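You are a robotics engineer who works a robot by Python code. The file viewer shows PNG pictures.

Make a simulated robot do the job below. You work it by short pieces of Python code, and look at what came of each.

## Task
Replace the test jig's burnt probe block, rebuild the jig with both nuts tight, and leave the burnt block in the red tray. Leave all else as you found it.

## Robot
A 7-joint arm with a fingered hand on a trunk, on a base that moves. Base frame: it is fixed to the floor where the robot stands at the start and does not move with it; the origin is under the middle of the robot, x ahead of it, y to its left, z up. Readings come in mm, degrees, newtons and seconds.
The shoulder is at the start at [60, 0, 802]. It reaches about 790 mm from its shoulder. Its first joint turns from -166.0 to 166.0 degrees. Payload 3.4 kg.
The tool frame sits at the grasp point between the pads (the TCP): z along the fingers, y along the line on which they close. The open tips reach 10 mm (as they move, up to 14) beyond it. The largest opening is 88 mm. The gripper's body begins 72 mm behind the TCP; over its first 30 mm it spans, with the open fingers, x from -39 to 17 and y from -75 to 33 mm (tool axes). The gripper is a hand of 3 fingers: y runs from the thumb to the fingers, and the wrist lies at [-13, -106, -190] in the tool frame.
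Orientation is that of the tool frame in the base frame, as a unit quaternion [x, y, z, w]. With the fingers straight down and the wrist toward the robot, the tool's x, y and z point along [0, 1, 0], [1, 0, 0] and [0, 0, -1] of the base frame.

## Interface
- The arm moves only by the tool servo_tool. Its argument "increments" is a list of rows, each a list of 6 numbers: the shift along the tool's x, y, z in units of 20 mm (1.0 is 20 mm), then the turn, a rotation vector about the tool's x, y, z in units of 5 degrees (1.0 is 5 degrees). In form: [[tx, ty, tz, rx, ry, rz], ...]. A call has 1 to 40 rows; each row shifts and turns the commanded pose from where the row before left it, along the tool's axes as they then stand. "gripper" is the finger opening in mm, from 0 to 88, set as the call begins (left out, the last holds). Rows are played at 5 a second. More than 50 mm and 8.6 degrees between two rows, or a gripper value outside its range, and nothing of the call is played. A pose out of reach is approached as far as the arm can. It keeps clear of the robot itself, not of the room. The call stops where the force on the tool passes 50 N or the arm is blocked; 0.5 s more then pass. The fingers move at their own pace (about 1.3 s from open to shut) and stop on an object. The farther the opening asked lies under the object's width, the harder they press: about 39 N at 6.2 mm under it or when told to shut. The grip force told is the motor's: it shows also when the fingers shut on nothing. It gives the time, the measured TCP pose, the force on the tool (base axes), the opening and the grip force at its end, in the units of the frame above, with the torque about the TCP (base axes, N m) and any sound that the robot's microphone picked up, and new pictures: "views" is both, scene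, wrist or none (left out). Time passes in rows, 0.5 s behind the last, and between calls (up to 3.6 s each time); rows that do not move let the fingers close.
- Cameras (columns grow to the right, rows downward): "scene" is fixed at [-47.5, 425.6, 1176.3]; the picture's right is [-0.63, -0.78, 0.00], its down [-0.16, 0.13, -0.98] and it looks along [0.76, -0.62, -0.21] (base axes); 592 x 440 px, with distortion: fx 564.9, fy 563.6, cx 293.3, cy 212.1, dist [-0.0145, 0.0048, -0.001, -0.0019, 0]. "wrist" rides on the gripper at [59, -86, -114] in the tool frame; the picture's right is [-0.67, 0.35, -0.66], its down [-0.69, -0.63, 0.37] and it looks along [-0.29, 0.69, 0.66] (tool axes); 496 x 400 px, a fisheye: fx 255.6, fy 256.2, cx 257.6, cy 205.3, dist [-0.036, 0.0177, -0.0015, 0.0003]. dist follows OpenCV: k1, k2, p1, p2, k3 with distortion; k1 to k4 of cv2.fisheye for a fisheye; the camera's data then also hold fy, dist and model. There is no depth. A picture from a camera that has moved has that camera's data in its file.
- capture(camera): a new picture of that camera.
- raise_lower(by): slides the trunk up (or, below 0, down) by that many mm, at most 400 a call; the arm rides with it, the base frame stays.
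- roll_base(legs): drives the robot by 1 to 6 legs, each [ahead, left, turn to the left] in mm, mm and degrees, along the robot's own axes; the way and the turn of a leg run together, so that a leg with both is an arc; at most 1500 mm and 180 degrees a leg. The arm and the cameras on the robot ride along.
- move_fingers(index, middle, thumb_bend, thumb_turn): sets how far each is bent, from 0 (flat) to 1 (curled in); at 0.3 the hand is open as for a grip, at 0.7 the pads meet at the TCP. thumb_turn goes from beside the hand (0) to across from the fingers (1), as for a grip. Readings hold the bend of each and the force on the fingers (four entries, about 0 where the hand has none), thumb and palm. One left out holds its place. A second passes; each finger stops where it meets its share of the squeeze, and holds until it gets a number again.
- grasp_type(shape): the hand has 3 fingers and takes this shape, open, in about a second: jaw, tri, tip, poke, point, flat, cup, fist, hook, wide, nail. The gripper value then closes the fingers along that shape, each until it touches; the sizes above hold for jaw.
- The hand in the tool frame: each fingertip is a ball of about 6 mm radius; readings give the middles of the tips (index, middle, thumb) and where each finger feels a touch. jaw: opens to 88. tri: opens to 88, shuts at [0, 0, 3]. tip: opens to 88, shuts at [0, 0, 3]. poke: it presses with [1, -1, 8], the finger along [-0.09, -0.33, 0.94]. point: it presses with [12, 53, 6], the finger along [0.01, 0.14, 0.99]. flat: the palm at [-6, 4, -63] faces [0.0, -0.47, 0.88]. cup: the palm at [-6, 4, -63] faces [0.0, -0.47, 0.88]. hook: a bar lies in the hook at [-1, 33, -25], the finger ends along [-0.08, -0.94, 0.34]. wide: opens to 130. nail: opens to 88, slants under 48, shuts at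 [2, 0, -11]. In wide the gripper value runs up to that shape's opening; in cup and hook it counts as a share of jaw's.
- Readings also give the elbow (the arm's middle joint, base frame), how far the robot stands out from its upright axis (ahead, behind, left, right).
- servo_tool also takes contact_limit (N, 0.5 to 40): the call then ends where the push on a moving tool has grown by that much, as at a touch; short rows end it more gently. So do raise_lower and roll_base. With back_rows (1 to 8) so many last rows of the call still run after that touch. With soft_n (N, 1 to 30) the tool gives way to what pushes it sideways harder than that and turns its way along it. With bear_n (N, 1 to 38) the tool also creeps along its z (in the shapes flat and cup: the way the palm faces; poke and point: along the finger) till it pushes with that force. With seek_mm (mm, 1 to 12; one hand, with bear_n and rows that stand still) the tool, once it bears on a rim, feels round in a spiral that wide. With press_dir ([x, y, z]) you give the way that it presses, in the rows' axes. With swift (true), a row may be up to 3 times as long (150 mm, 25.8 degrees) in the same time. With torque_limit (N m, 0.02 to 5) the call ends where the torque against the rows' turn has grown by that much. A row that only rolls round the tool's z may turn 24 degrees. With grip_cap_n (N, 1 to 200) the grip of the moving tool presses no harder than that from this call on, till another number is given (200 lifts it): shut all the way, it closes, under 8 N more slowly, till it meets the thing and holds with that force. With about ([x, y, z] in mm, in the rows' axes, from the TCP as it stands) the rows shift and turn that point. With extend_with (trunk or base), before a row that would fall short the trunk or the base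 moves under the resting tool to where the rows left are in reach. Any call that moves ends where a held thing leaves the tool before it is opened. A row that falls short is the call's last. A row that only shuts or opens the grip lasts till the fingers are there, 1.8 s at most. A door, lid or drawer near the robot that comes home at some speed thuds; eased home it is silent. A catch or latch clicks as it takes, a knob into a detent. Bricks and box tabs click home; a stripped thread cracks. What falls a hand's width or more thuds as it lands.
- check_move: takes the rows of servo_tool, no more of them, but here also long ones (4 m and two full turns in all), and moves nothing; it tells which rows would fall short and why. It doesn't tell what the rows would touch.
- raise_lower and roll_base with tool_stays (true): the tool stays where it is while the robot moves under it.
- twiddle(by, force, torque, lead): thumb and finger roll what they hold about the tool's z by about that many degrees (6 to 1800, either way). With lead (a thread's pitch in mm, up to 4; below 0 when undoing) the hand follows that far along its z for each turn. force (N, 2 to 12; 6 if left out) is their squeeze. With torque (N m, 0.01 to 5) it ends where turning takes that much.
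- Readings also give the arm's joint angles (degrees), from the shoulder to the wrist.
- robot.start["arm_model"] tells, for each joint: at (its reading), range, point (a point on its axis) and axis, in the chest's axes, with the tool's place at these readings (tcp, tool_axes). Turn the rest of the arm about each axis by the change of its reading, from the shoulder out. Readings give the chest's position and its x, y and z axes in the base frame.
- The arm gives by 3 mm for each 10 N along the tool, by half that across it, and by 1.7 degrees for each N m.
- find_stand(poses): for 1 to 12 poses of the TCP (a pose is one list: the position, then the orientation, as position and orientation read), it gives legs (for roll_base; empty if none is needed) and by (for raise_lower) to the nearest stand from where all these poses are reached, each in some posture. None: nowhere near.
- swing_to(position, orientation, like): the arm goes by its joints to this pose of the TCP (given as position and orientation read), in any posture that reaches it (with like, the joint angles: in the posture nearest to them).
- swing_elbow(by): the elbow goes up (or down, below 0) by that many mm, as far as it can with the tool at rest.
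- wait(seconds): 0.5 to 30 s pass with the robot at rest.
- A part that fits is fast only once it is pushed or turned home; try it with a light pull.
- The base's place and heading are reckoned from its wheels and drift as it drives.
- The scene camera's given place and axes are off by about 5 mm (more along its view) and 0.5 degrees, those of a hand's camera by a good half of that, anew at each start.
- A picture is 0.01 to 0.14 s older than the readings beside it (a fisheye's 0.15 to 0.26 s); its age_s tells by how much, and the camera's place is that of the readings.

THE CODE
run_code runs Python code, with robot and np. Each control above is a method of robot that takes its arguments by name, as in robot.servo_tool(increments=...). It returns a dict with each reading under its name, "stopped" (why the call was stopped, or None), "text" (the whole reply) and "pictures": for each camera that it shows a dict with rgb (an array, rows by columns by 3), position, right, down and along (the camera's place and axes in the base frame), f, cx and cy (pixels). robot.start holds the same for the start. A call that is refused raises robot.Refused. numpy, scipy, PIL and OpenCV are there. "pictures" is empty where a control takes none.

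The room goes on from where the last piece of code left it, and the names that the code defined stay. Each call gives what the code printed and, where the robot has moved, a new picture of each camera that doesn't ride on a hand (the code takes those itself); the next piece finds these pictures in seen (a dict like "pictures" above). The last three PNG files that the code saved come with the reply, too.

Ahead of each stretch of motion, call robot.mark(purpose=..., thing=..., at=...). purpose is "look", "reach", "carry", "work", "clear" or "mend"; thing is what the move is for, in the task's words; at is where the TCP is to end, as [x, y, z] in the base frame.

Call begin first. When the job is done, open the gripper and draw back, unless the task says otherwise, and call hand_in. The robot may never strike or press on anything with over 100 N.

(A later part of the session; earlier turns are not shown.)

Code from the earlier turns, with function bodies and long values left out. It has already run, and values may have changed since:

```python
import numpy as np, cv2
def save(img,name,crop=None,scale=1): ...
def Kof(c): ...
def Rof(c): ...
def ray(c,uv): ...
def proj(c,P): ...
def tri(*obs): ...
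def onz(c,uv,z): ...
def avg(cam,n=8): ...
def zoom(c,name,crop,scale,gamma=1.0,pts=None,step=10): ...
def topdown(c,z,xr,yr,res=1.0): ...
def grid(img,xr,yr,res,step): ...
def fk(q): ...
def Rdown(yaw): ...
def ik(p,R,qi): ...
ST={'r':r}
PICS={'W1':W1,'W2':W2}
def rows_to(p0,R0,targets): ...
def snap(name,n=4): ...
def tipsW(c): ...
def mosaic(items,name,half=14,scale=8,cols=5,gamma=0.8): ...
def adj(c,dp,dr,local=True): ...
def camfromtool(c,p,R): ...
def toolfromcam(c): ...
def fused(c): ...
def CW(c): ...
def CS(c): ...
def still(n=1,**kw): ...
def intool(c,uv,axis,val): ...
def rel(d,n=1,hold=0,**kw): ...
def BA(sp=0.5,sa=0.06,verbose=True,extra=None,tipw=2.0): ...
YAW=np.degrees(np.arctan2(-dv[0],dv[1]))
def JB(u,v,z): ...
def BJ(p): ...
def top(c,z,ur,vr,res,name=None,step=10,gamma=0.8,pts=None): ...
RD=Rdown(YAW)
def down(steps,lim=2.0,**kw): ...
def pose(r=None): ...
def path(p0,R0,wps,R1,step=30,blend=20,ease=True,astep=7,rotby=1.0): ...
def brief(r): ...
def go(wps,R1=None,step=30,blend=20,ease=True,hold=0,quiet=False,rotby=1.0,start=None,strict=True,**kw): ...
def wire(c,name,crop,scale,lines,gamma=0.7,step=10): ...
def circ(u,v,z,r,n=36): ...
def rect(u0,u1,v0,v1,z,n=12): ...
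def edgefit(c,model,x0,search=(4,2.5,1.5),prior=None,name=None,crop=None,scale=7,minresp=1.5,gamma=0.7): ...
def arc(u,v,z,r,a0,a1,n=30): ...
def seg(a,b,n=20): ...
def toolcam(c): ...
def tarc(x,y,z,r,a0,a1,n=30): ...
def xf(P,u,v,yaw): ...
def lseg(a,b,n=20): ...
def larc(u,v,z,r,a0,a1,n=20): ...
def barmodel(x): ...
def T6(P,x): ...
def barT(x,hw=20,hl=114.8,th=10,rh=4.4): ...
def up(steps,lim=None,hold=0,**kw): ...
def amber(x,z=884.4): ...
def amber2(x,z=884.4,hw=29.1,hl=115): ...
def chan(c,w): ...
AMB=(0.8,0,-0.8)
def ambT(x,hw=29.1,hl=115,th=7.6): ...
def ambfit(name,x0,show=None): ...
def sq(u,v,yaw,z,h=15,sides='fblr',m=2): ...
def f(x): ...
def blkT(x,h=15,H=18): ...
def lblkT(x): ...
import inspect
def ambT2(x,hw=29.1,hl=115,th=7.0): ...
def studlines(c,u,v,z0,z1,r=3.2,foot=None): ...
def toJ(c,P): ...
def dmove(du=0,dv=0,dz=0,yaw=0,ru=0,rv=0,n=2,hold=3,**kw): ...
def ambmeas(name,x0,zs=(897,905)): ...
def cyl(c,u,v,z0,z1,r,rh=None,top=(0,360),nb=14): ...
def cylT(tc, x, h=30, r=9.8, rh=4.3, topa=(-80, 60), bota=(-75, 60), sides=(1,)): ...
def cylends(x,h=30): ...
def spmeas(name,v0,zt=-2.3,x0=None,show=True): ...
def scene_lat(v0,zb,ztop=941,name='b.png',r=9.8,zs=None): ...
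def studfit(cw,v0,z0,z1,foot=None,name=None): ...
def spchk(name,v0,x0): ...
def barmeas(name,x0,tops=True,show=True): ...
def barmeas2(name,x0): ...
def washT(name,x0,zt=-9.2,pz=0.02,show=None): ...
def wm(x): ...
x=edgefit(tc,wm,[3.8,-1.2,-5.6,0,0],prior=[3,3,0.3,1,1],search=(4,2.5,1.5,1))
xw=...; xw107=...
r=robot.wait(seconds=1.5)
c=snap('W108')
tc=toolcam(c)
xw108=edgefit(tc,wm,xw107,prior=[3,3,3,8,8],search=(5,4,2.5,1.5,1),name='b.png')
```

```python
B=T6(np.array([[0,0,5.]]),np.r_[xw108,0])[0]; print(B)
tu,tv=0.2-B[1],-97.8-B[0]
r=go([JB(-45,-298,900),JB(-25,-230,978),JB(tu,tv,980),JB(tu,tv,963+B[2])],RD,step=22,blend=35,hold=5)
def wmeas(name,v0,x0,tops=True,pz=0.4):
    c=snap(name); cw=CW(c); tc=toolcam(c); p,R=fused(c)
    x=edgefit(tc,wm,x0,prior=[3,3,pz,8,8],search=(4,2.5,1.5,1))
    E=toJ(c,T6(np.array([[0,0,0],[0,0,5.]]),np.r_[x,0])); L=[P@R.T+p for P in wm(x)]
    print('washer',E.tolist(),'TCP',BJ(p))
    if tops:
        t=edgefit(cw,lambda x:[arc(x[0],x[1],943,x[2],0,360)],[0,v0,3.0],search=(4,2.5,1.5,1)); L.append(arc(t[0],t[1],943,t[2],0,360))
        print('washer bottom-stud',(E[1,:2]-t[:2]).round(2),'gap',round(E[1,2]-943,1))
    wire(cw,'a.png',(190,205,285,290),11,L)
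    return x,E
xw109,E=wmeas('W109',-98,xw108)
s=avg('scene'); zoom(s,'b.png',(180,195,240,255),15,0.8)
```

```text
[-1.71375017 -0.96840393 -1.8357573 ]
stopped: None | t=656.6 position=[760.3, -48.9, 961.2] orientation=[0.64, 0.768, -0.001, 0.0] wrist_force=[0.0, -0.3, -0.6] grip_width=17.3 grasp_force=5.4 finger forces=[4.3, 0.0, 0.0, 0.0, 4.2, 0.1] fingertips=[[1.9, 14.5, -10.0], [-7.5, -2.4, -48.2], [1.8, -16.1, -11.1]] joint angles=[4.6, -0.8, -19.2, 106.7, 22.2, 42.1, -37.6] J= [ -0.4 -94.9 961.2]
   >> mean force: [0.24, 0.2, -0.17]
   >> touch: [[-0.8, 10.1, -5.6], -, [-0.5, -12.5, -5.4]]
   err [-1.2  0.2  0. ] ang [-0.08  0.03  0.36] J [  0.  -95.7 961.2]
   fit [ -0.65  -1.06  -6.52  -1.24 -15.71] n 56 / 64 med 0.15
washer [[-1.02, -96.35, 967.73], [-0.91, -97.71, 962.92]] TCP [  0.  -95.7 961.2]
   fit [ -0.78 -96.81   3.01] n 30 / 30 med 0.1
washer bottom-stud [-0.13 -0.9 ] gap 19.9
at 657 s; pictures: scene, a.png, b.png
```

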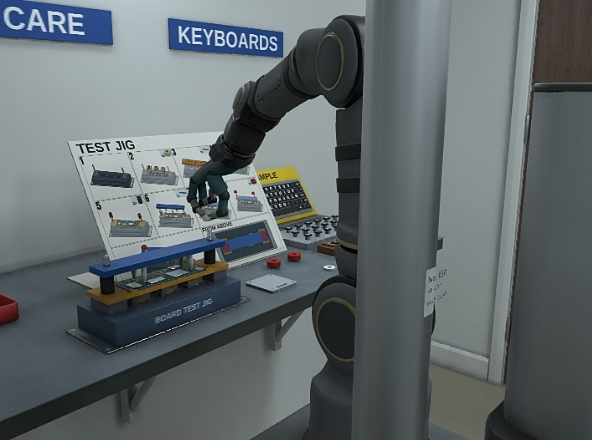

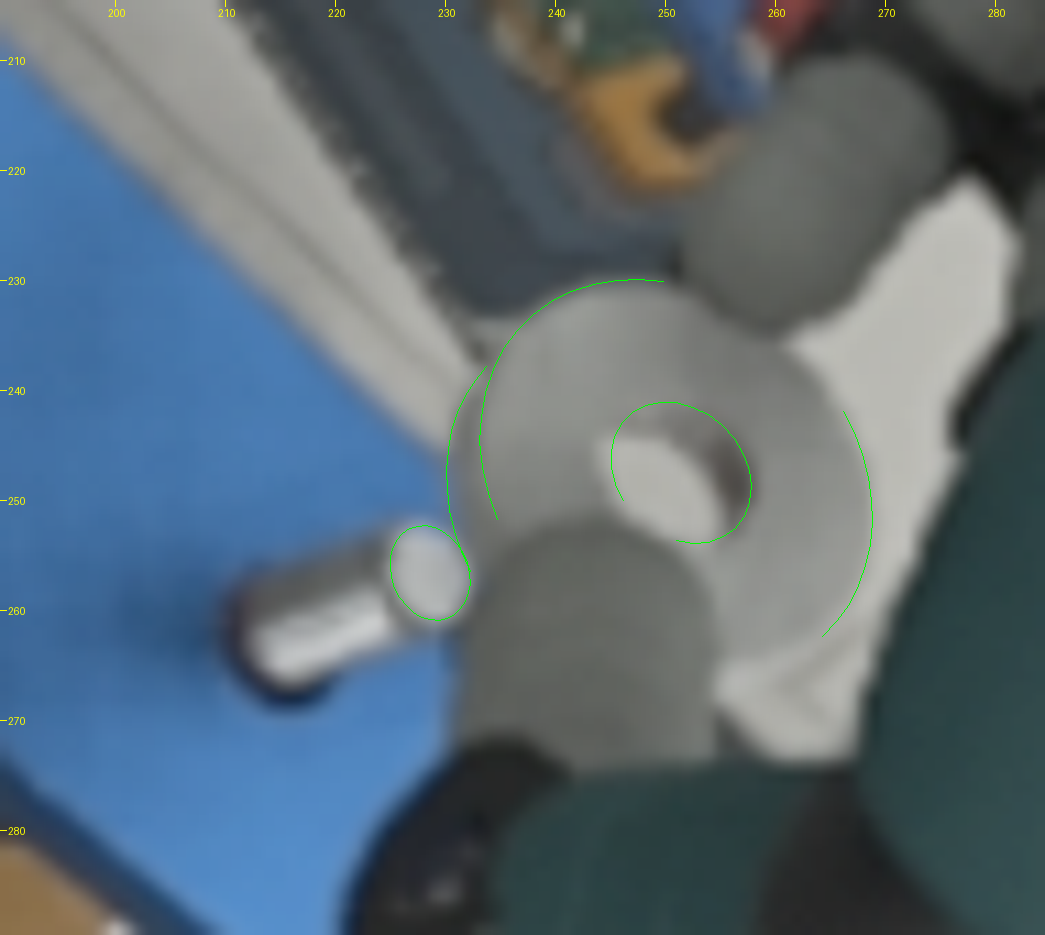

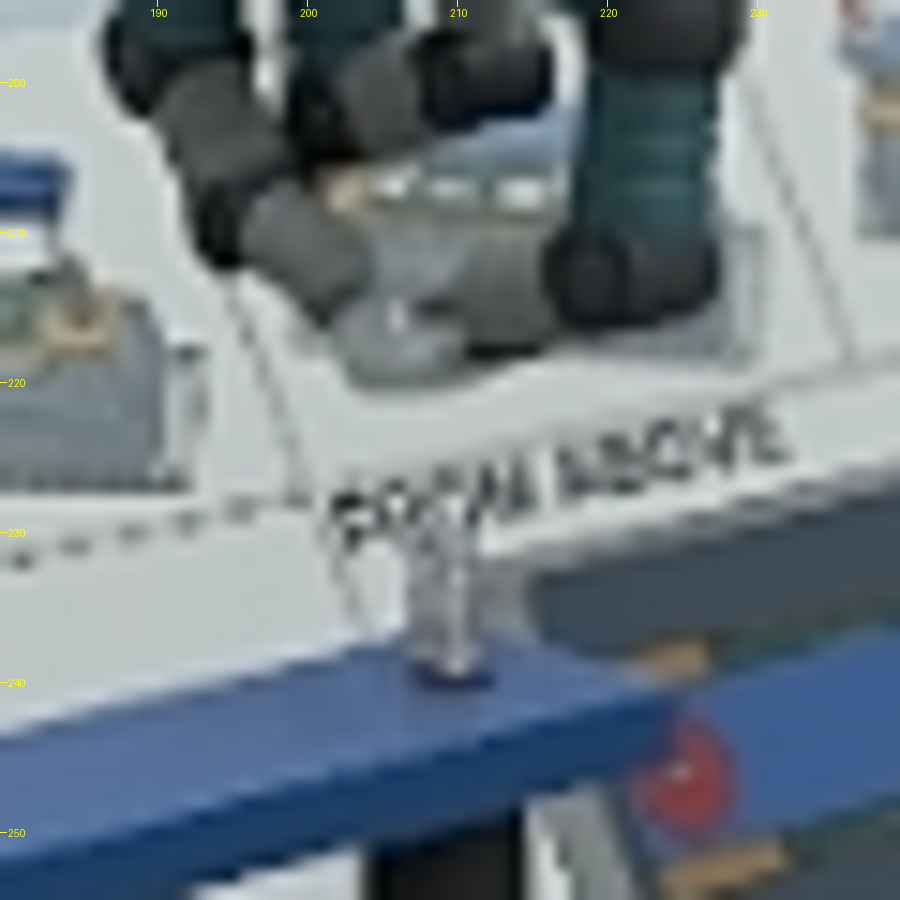

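```python
def footfit(c,v0,z=924.6,r=4.4,name=None,rng=(-80,80)):
    cw=CW(c); P=JB(0,v0,0); d=np.array(cw['position'])[:2]-P[:2]; a0=np.degrees(np.arctan2(d[1],d[0]))-YAW
    return edgefit(cw,lambda x:[arc(x[0],x[1],z,r,a0+rng[0],a0+rng[1],20)],[0,v0],search=(3,2,1.5,1),name=name)
f109=footfit(PICS['W109'],-97.3,name='c.png')
dmove(0.1,0.4,-16,n=4,hold=3)
xw110,E=wmeas('W110',-98,xw109,tops=False)
f110=footfit(PICS['W110'],-97.3,name='b.png',rng=(-80,40))
st=np.array([-0.78,-96.81])+f110-f109; print('stud',st,'bottom-stud',E[1,:2]-st,'top-stud',E[0,:2]-st)
```

```text
fit [  1.09 -97.33] n 17 / 20 med 0.16
stopped: None | t=658.1 position=[761.4, -48.4, 945.2] orientation=[0.64, 0.768, -0.001, 0.0] wrist_force=[0.3, -1.0, -0.8] grip_width=17.3 grasp_force=4.5 finger forces=[4.3, 0.0, 0.1, 0.0, 4.3, 0.1] fingertips=[[1.9, 14.5, -10.0], [-7.5, -2.4, -48.2], [1.8, -16.1, -11.1]] joint angles=[4.6, 0.0, -19.3, 108.9, 23.9, 39.4, -39.6] J= [  0.8 -94.6 945.2]
   >> mean force: [0.08, 0.2, -0.25]
   >> touch: [[-0.1, 9.6, -5.8], -, [-1.1, -11.7, -5.4]]
   fit [ -0.29  -1.55  -6.95  -2.04 -16.66] n 57 / 64 med 0.17
washer [[-0.33, -95.92, 952.65], [-0.14, -97.36, 947.87]] TCP [  1.2 -95.6 945.7]
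   fit [  0.86 -97.95] n 15 / 20 med 0.08
stud [ -1.01078842 -97.43455345] bottom-stud [0.87078842 0.07455345] top-stud [0.68078842 1.51455345]
at 658 s; pictures: scene, c.png, a.png, b.png
```

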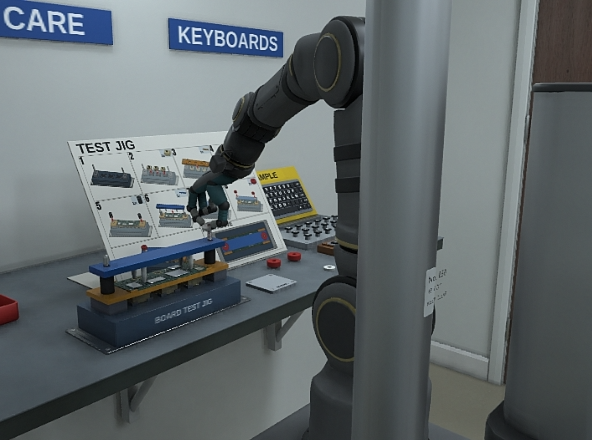

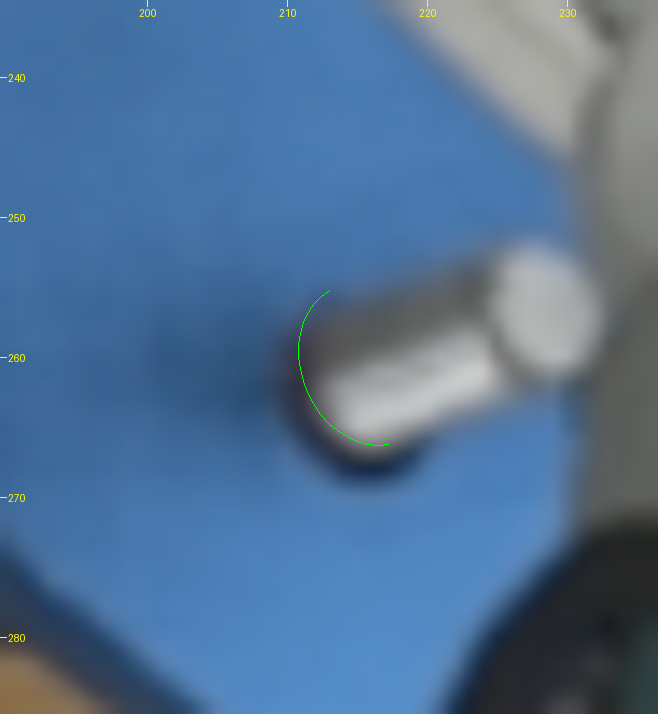

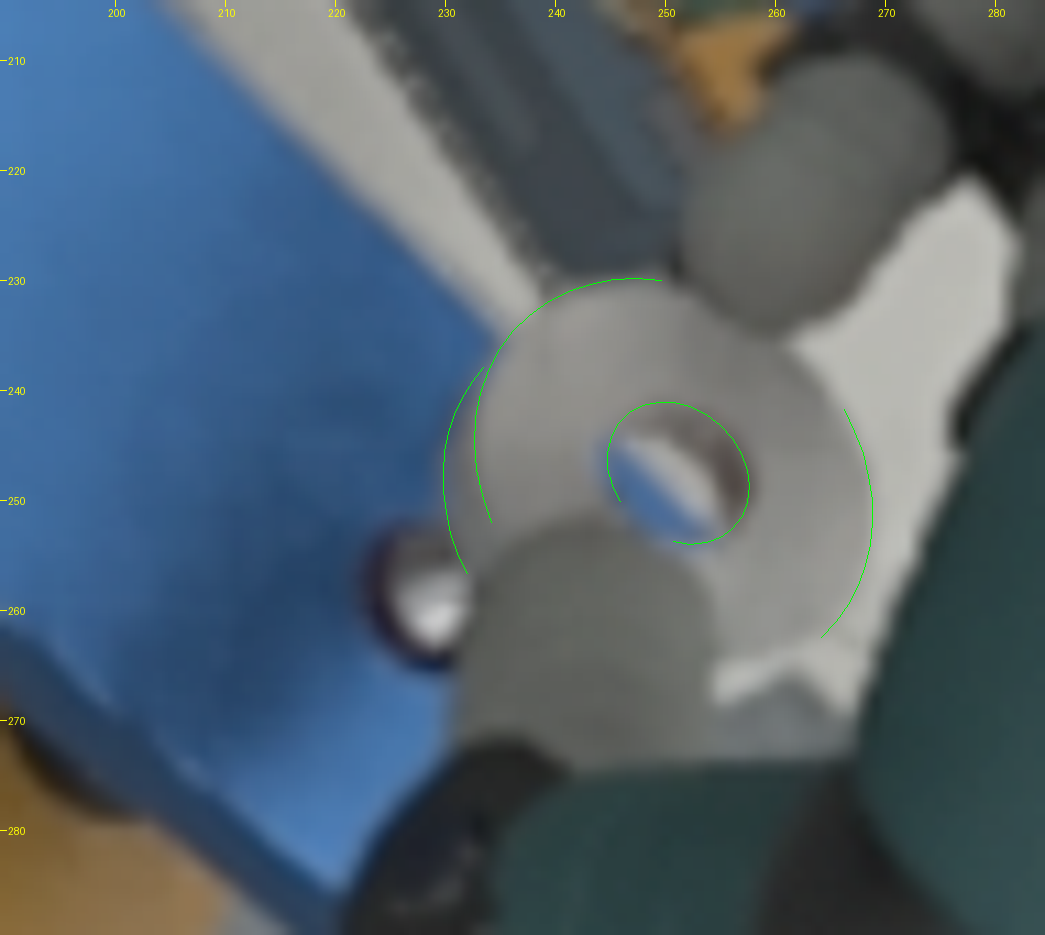

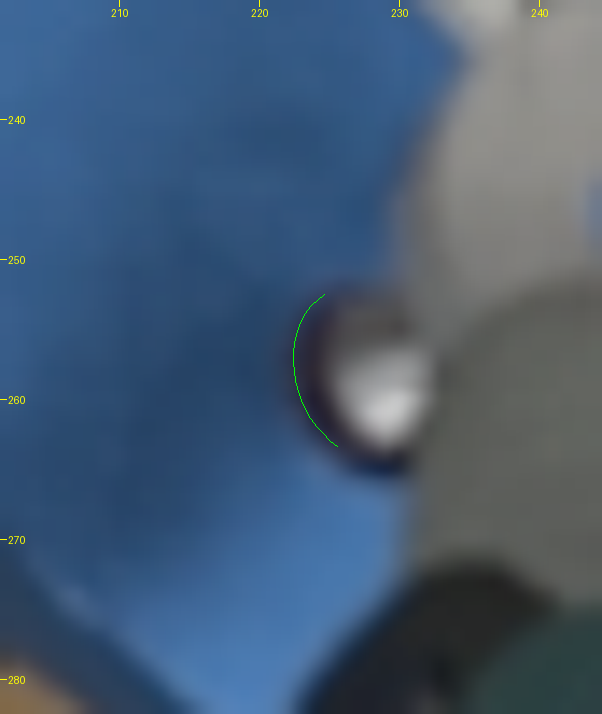

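```python
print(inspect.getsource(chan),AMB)
BLU=np.array([-1,0,1.])
def footfit(c,v0,z=924.6,r=4.4,name=None,rng=(-80,80)):
    cw=chan(CW(c),BLU); P=JB(0,v0,0); d=np.array(cw['position'])[:2]-P[:2]; a0=np.degrees(np.arctan2(d[1],d[0]))-YAW
    return edgefit(cw,lambda x:[arc(x[0],x[1],z,r,a0+rng[0],a0+rng[1],24)],[-0.5,v0],search=(3,2,1.5,1),name=name)
f109=footfit(PICS['W109'],-97.3,name='c.png',rng=(-75,75))
f110=footfit(PICS['W110'],-97.3,name='b.png',rng=(-75,75))
st=np.array([-0.78,-96.81])+f110-f109; print('stud',st,'bottom-stud',E[1,:2]-st,'top-stud',E[0,:2]-st)
```

```text
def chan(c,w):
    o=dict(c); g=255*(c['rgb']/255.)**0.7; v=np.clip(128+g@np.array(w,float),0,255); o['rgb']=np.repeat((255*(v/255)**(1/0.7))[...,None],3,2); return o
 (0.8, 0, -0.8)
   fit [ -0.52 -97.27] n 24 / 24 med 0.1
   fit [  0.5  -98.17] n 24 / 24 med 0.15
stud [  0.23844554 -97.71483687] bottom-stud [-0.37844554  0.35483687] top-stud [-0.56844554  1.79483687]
at 658 s; pictures: c.png, b.png
```

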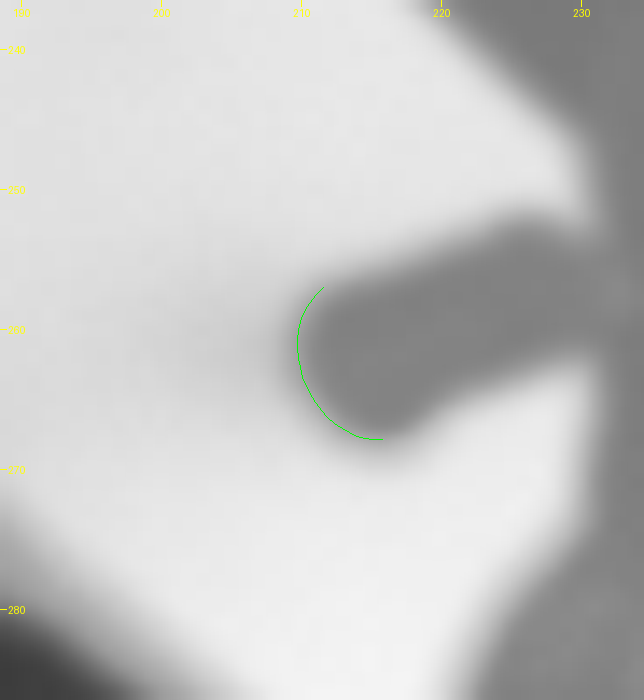

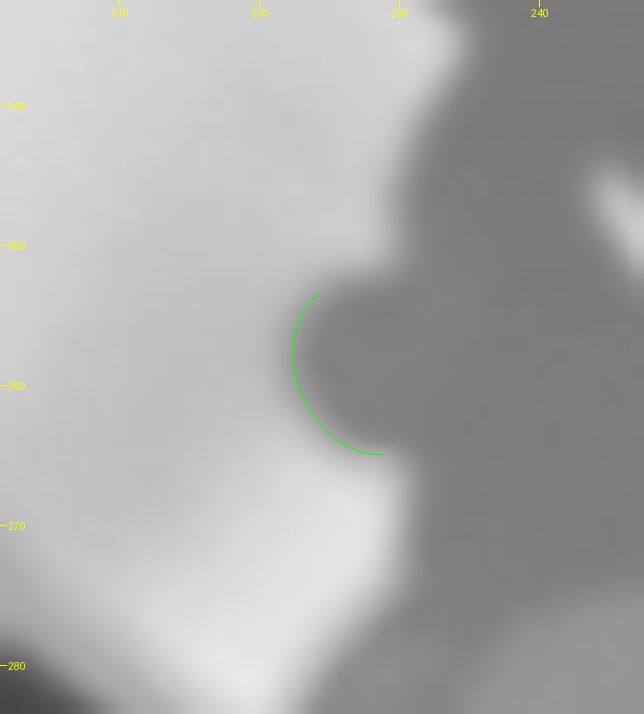

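```python
r=dmove(0.3,-0.7,-2,n=1,hold=0)
r=dmove(0,0,-10,n=8,hold=3,contact_limit=1.3)
xw111,E=wmeas('W111',-98,xw110,tops=False,pz=1)
```

```text
stopped: None | t=658.9 position=[760.8, -50.8, 943.2] orientation=[0.64, 0.768, -0.001, 0.0] wrist_force=[0.1, -0.3, 0.1] grip_width=17.3 grasp_force=5.0 finger forces=[4.3, 0.0, 0.0, 0.0, 4.3, 0.0] fingertips=[[1.9, 14.5, -10.0], [-7.5, -2.4, -48.2], [1.8, -16.1, -11.1]] joint angles=[4.8, 0.2, -19.4, 109.1, 24.4, 39.2, -40.3] J= [ -0.3 -96.8 943.2]
   >> touch: [[-0.5, 10.3, -6.1], -, [-0.9, -12.0, -4.9]]
stopped: stopped in row 4: the force on the tool changed by as much as was asked; the commanded pose now lies on the row's line, as far along as the tool got | t=660.1 position=[760.4, -49.1, 942.1] orientation=[0.64, 0.768, -0.001, 0.0] wrist_force=[0.4, -1.2, -0.4] grip_width=17.4 grasp_force=4.6 finger forces=[4.4, 0.0, 0.0, 0.0, 4.5, 0.1] fingertips=[[1.2, 13.6, -11.1], [-7.5, -2.4, -48.2], [1.8, -16.1, -11.1]] joint angles=[4.8, 0.2, -19.3, 109.3, 24.5, 38.9, -40.3] J= [ -0.4 -95.1 942.1]
   >> touch: [[-0.3, 9.8, -5.8], -, [-0.6, -12.1, -4.4]]
   fit [ -0.04  -2.22  -7.87  -0.77 -11.85] n 59 / 64 med 0.19
washer [[-1.83, -96.39, 950.28], [-1.76, -97.42, 945.39]] TCP [  0.4 -96.3 942.4]
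at 660 s; pictures: scene, a.png
```

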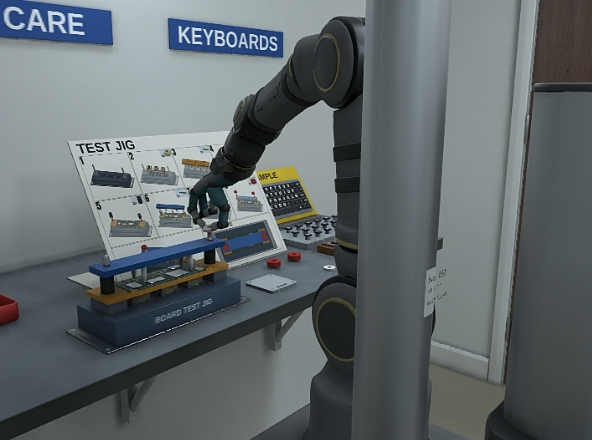

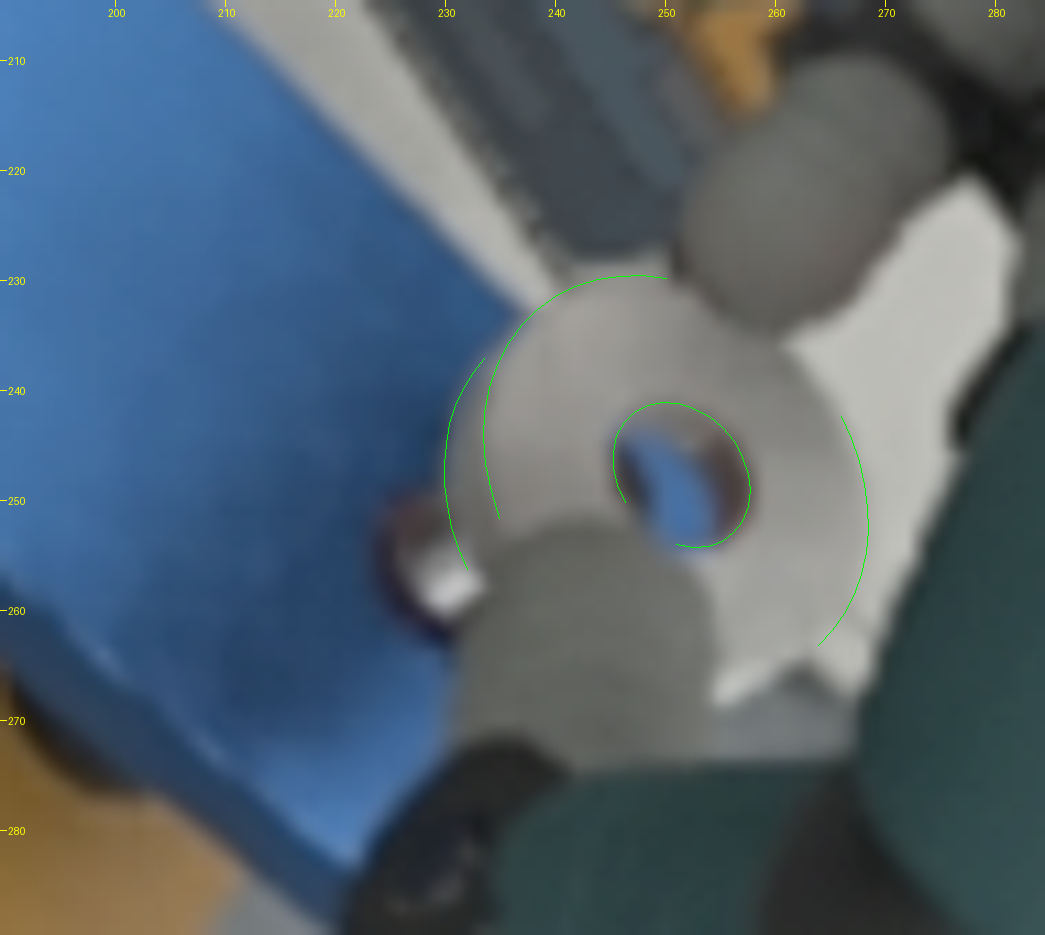

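```python
f111=footfit(PICS['W111'],-97.3,name='b.png',rng=(-70,65))
st=np.array([-0.78,-96.81])+f111-f109; print('stud',st)
for z in (-6.5,-7.2,-7.9):
    c=PICS['W111']; x=edgefit(toolcam(c),wm,np.r_[xw111[:2],z,xw111[3:]],prior=[3,3,0.02,8,8],search=(2.5,1.5,1))
    E=toJ(c,T6(np.array([[0,0,0],[0,0,5.]]),np.r_[x,0])); print(z,E[1,:2]-st,E[0,:2]-st,E[1,2])
cw=CW(c); wire(cw,'a.png',(215,220,275,275),18,[arc(st[0],st[1],943,3,0,360),arc(f111[0],f111[1],924.6,4.4,0,360)])
s=avg('scene'); zoom(s,'c.png',(190,210,230,250),22,0.8)
```

```text
fit [ -0.27 -97.14] n 24 / 24 med 0.1
stud [ -0.53170834 -96.68243741]
   fit [ -0.68  -1.15  -6.5   -1.62 -12.56] n 58 / 64 med 0.19
-6.5 [-0.07829166 -1.42756259] [-0.21829166 -0.33756259] 944.03
   fit [ -0.35  -1.69  -7.2   -1.43 -12.15] n 59 / 64 med 0.15
-7.2 [-0.64829166 -1.06756259] [-0.76829166 -0.00756259] 944.72
   fit [ -0.03  -2.24  -7.9   -0.71 -11.86] n 59 / 64 med 0.11
-7.9 [-1.25829166 -0.72756259] [-1.31829166  0.30243741] 945.42
at 660 s; pictures: b.png, a.png, c.png
```

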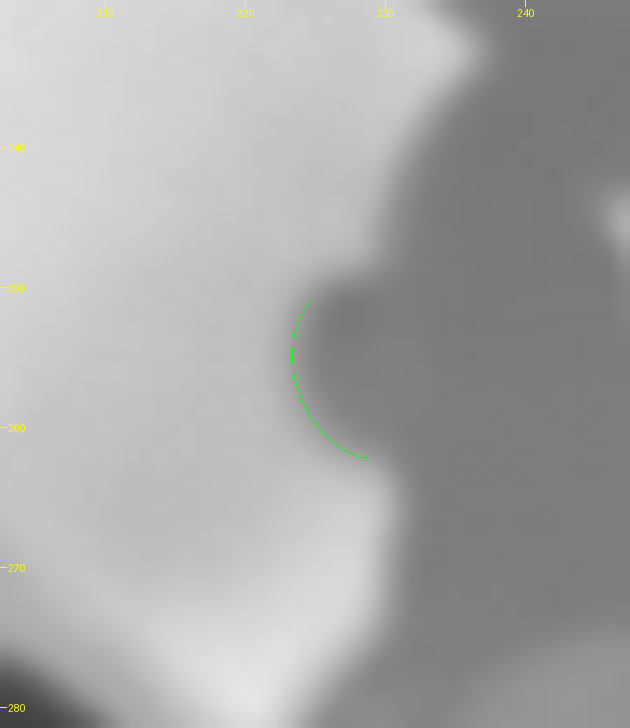

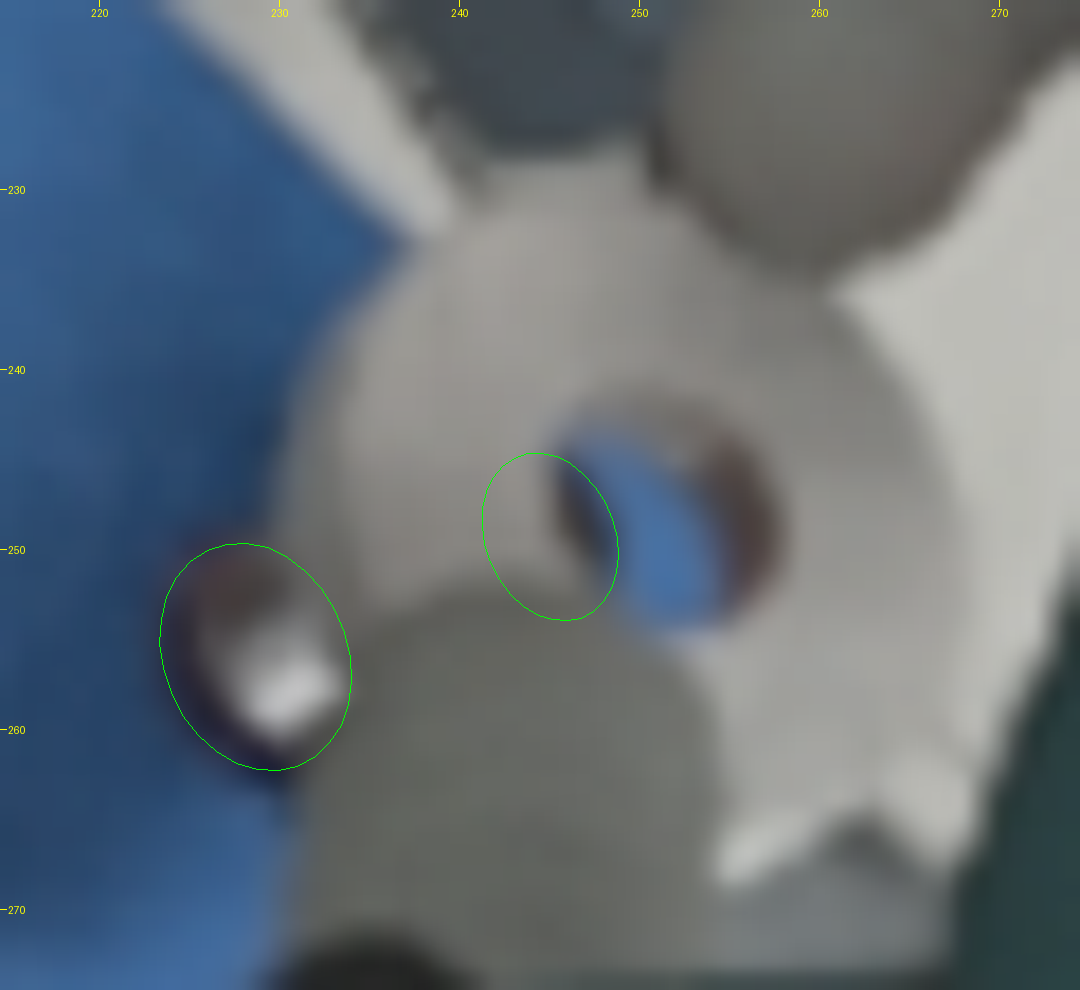

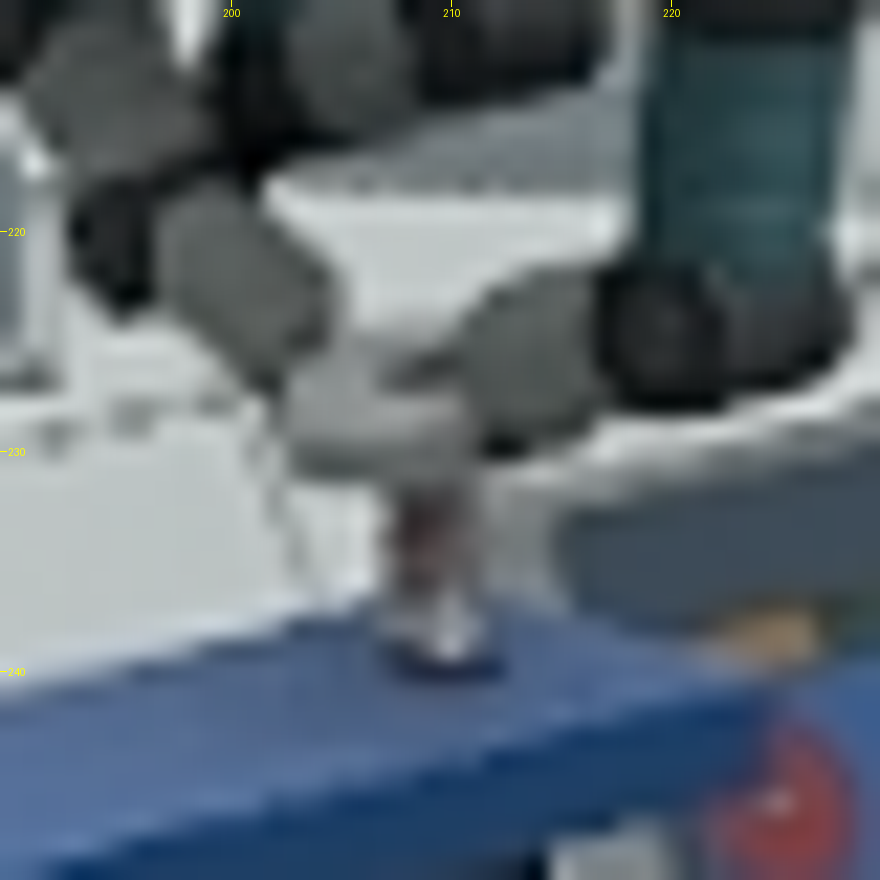

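```python
r=dmove(0.5,1.25,0.3,n=1,hold=1)
r=dmove(0,0,-9,n=8,hold=3,contact_limit=1.6)
xw112,E=wmeas('W112',-98,np.r_[-0.35,-1.7,-7.2,xw111[3:]],tops=False,pz=1)
```

```text
stopped: None | t=660.5 position=[760.8, -49.4, 941.9] orientation=[0.64, 0.768, -0.001, 0.0] wrist_force=[-0.2, 0.2, -1.0] grip_width=17.4 grasp_force=5.2 finger forces=[4.2, 0.0, 0.0, 0.0, 4.2, 0.0] fingertips=[[1.2, 13.6, -11.1], [-7.5, -2.4, -48.2], [1.8, -16.1, -11.1]] joint angles=[4.7, 0.2, -19.2, 109.2, 24.2, 39.0, -40.0] J= [ -0.  -95.4 941.9]
   >> touch: [[-0.7, 9.9, -6.1], -, [-0.7, -12.3, -5.0]]
stopped: stopped in row 9: the force on the tool changed by as much as was asked; the commanded pose now lies on the row's line, as far along as the tool got | t=662.7 position=[763.1, -50.4, 935.0] orientation=[0.64, 0.768, -0.002, 0.0] wrist_force=[0.6, 0.1, 0.7] grip_width=17.4 grasp_force=4.7 finger forces=[3.9, 0.0, 0.1, 0.0, 3.9, 0.0] fingertips=[[1.2, 13.6, -11.1], [-7.5, -2.4, -48.2], [2.7, -17.1, -11.3]] joint angles=[4.8, 0.7, -19.3, 110.2, 25.4, 37.8, -41.4] J= [  2.1 -96.8 935. ]
   >> touch: [[-0.3, 10.1, -5.8], -, [-0.1, -11.3, -4.9]]
   fit [  0.18  -2.34  -7.67  -0.23 -15.58] n 59 / 64 med 0.19
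washer [[-0.74, -97.27, 942.47], [-0.72, -98.62, 937.66]] TCP [  1.6 -97.4 934.8]
at 663 s; pictures: scene, a.png
```

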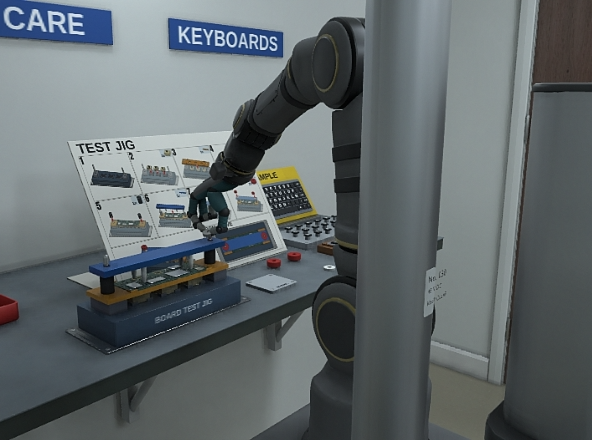

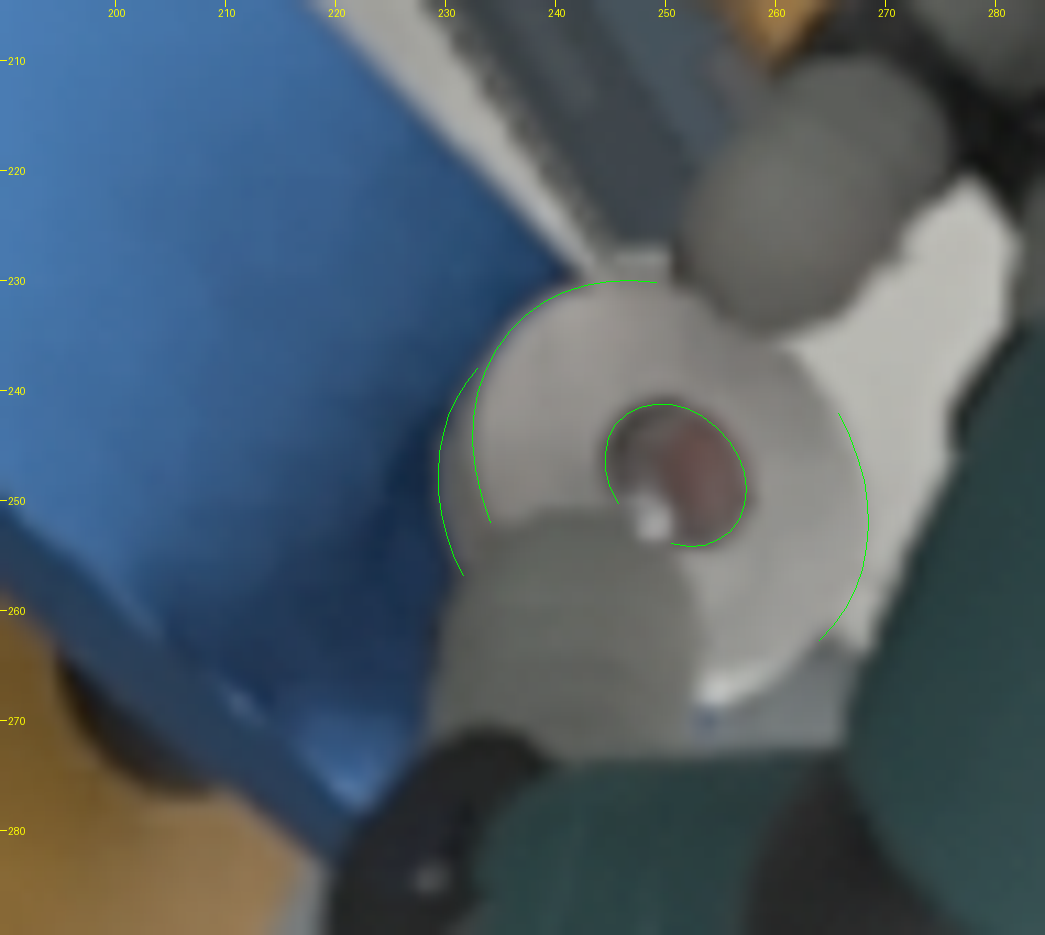

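```python
r=dmove(-0.2,0.4,-13.5,n=10,hold=3,contact_limit=2.5)
xw113,E=wmeas('W113',-98,xw112,tops=False,pz=1)
s=avg('scene'); zoom(s,'c.png',(190,215,230,255),22,0.8)
```

```text
stopped: stopped in row 7: the force on the tool changed by as much as was asked; the commanded pose now lies on the row's line, as far along as the tool got | t=664.6 position=[761.5, -49.2, 930.2] orientation=[0.64, 0.768, -0.002, 0.0] wrist_force=[0.3, -1.8, -0.6] grip_width=17.4 grasp_force=4.8 finger forces=[4.2, 0.0, 0.0, 0.0, 3.7, 0.0] fingertips=[[1.2, 13.6, -11.1], [-7.5, -2.4, -48.2], [2.7, -17.1, -11.3]] joint angles=[4.8, 0.9, -19.3, 111.0, 26.0, 36.9, -42.0] J= [  0.7 -95.4 930.2]
   >> touch: [[-1.2, 9.7, -6.0], -, [0.3, -11.2, -5.0]]
   fit [ -0.13  -2.02  -7.44  -0.17 -13.9 ] n 53 / 64 med 0.18
washer [[-0.7, -96.37, 937.52], [-0.68, -97.58, 932.67]] TCP [  1.3 -96.2 930.1]
at 665 s; pictures: scene, a.png, c.png
```

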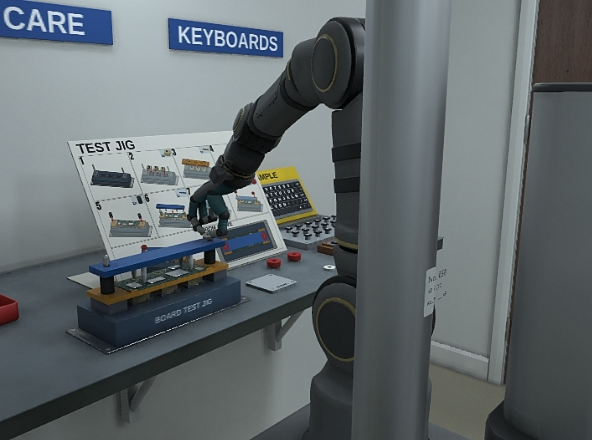

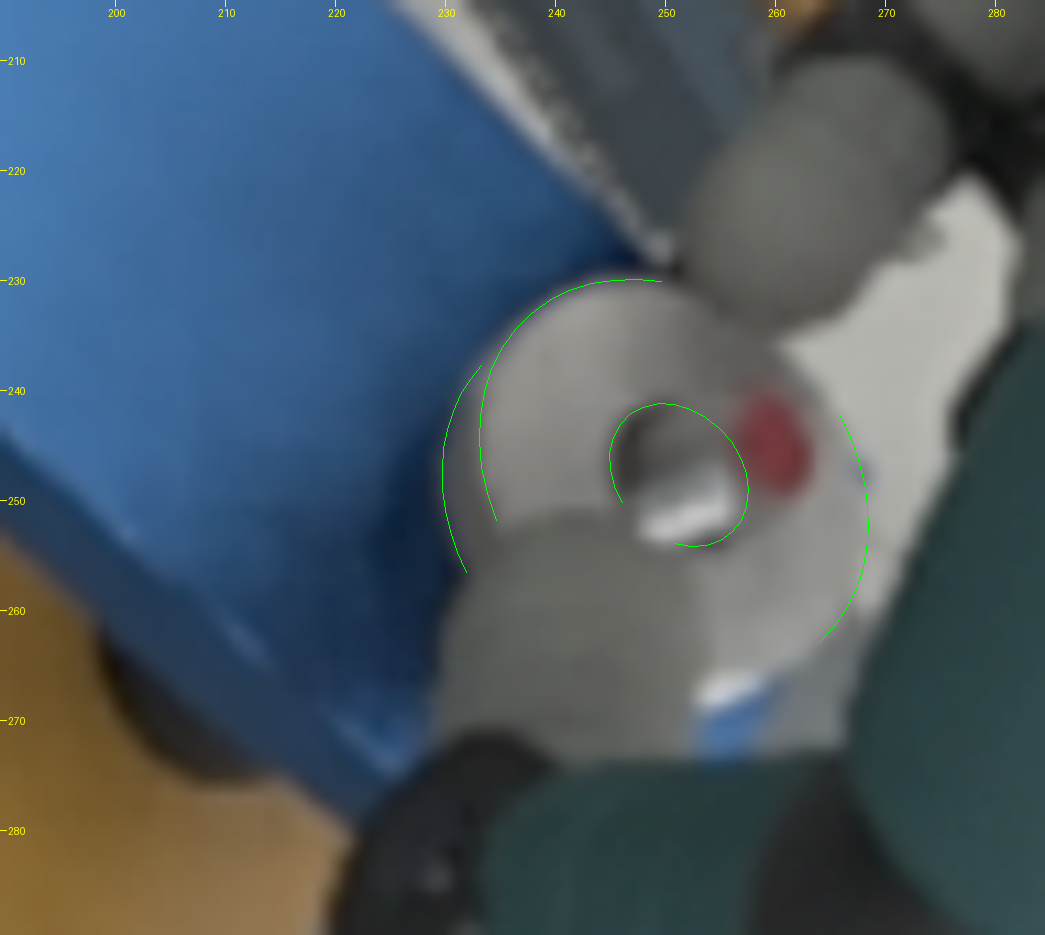

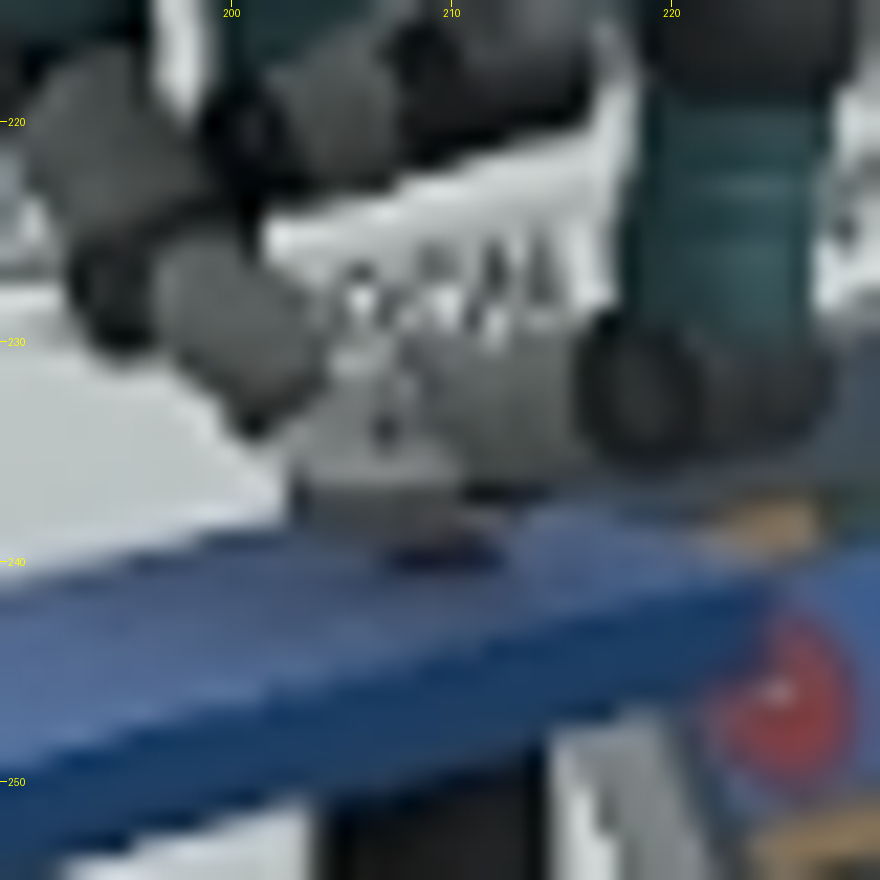

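```python
r=dmove(0,0.5,-2.5,ru=9,n=4,hold=1,contact_limit=3.0)
if not r['stopped']:
    r=dmove(0,0,-7,n=6,hold=2,contact_limit=2.5)
r=robot.wait(seconds=0.5); ST['r']=r; brief(r)
xw114,E=wmeas('W114',-98,xw113,tops=False,pz=1)
s=avg('scene'); zoom(s,'c.png',(190,215,230,255),22,0.8)
```

```text
stopped: None | t=665.8 position=[761.3, -49.1, 928.8] orientation=[0.638, 0.766, 0.052, -0.06] wrist_force=[-0.2, -0.1, -0.4] grip_width=17.2 grasp_force=5.0 finger forces=[4.3, 0.1, 0.1, 0.1, 4.2, 0.1] fingertips=[[1.8, 13.6, -11.3], [-7.5, -2.4, -48.2], [2.4, -16.1, -10.2]] joint angles=[8.0, 4.2, -21.0, 108.5, 38.6, 44.0, -49.7] J= [  0.5 -95.2 928.8]
   >> touch: [[-1.1, 10.1, -5.3], -, [-0.7, -11.7, -5.1]]
stopped: stopped in row 5: the force on the tool changed by as much as was asked; the commanded pose now lies on the row's line, as far along as the tool got | t=667.4 position=[761.0, -49.0, 923.3] orientation=[0.638, 0.766, 0.052, -0.06] wrist_force=[-1.4, 1.0, 1.1] grip_width=17.2 grasp_force=4.9 finger forces=[4.9, 0.0, 0.0, 0.0, 5.4, 0.1] fingertips=[[1.8, 13.6, -11.3], [-7.5, -2.4, -48.2], [1.5, -15.8, -12.3]] joint angles=[8.2, 4.6, -20.9, 109.0, 39.3, 43.5, -50.6] J= [  0.3 -95.1 923.3]
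   >> touch: [[-0.7, 9.5, -6.1], -, [-0.9, -12.2, -5.3]]
stopped: None | t=667.9 position=[761.0, -49.0, 923.3] orientation=[0.638, 0.766, 0.052, -0.06] wrist_force=[-0.9, 1.3, -0.3] grip_width=17.2 grasp_force=4.7 finger forces=[4.6, 0.0, 0.1, 0.0, 5.5, 0.0] fingertips=[[1.8, 13.6, -11.3], [-7.5, -2.4, -48.2], [1.5, -15.8, -12.3]] joint angles=[8.2, 4.6, -20.9, 109.0, 39.3, 43.5, -50.6] J= [  0.3 -95.1 923.3]
   >> mean force: [-1.06, 1.22, 0.86]
   >> touch: [[-0.8, 10.4, -6.1], -, [-0.7, -11.3, -5.0]]
   fit [-0.79 -1.43 -7.13 -0.43 -9.01] n 56 / 64 med 0.21
washer [[-0.23, -97.66, 930.06], [-0.17, -97.66, 925.06]] TCP [  1.2 -95.8 923.1]
at 668 s; pictures: scene, a.png, c.png
```

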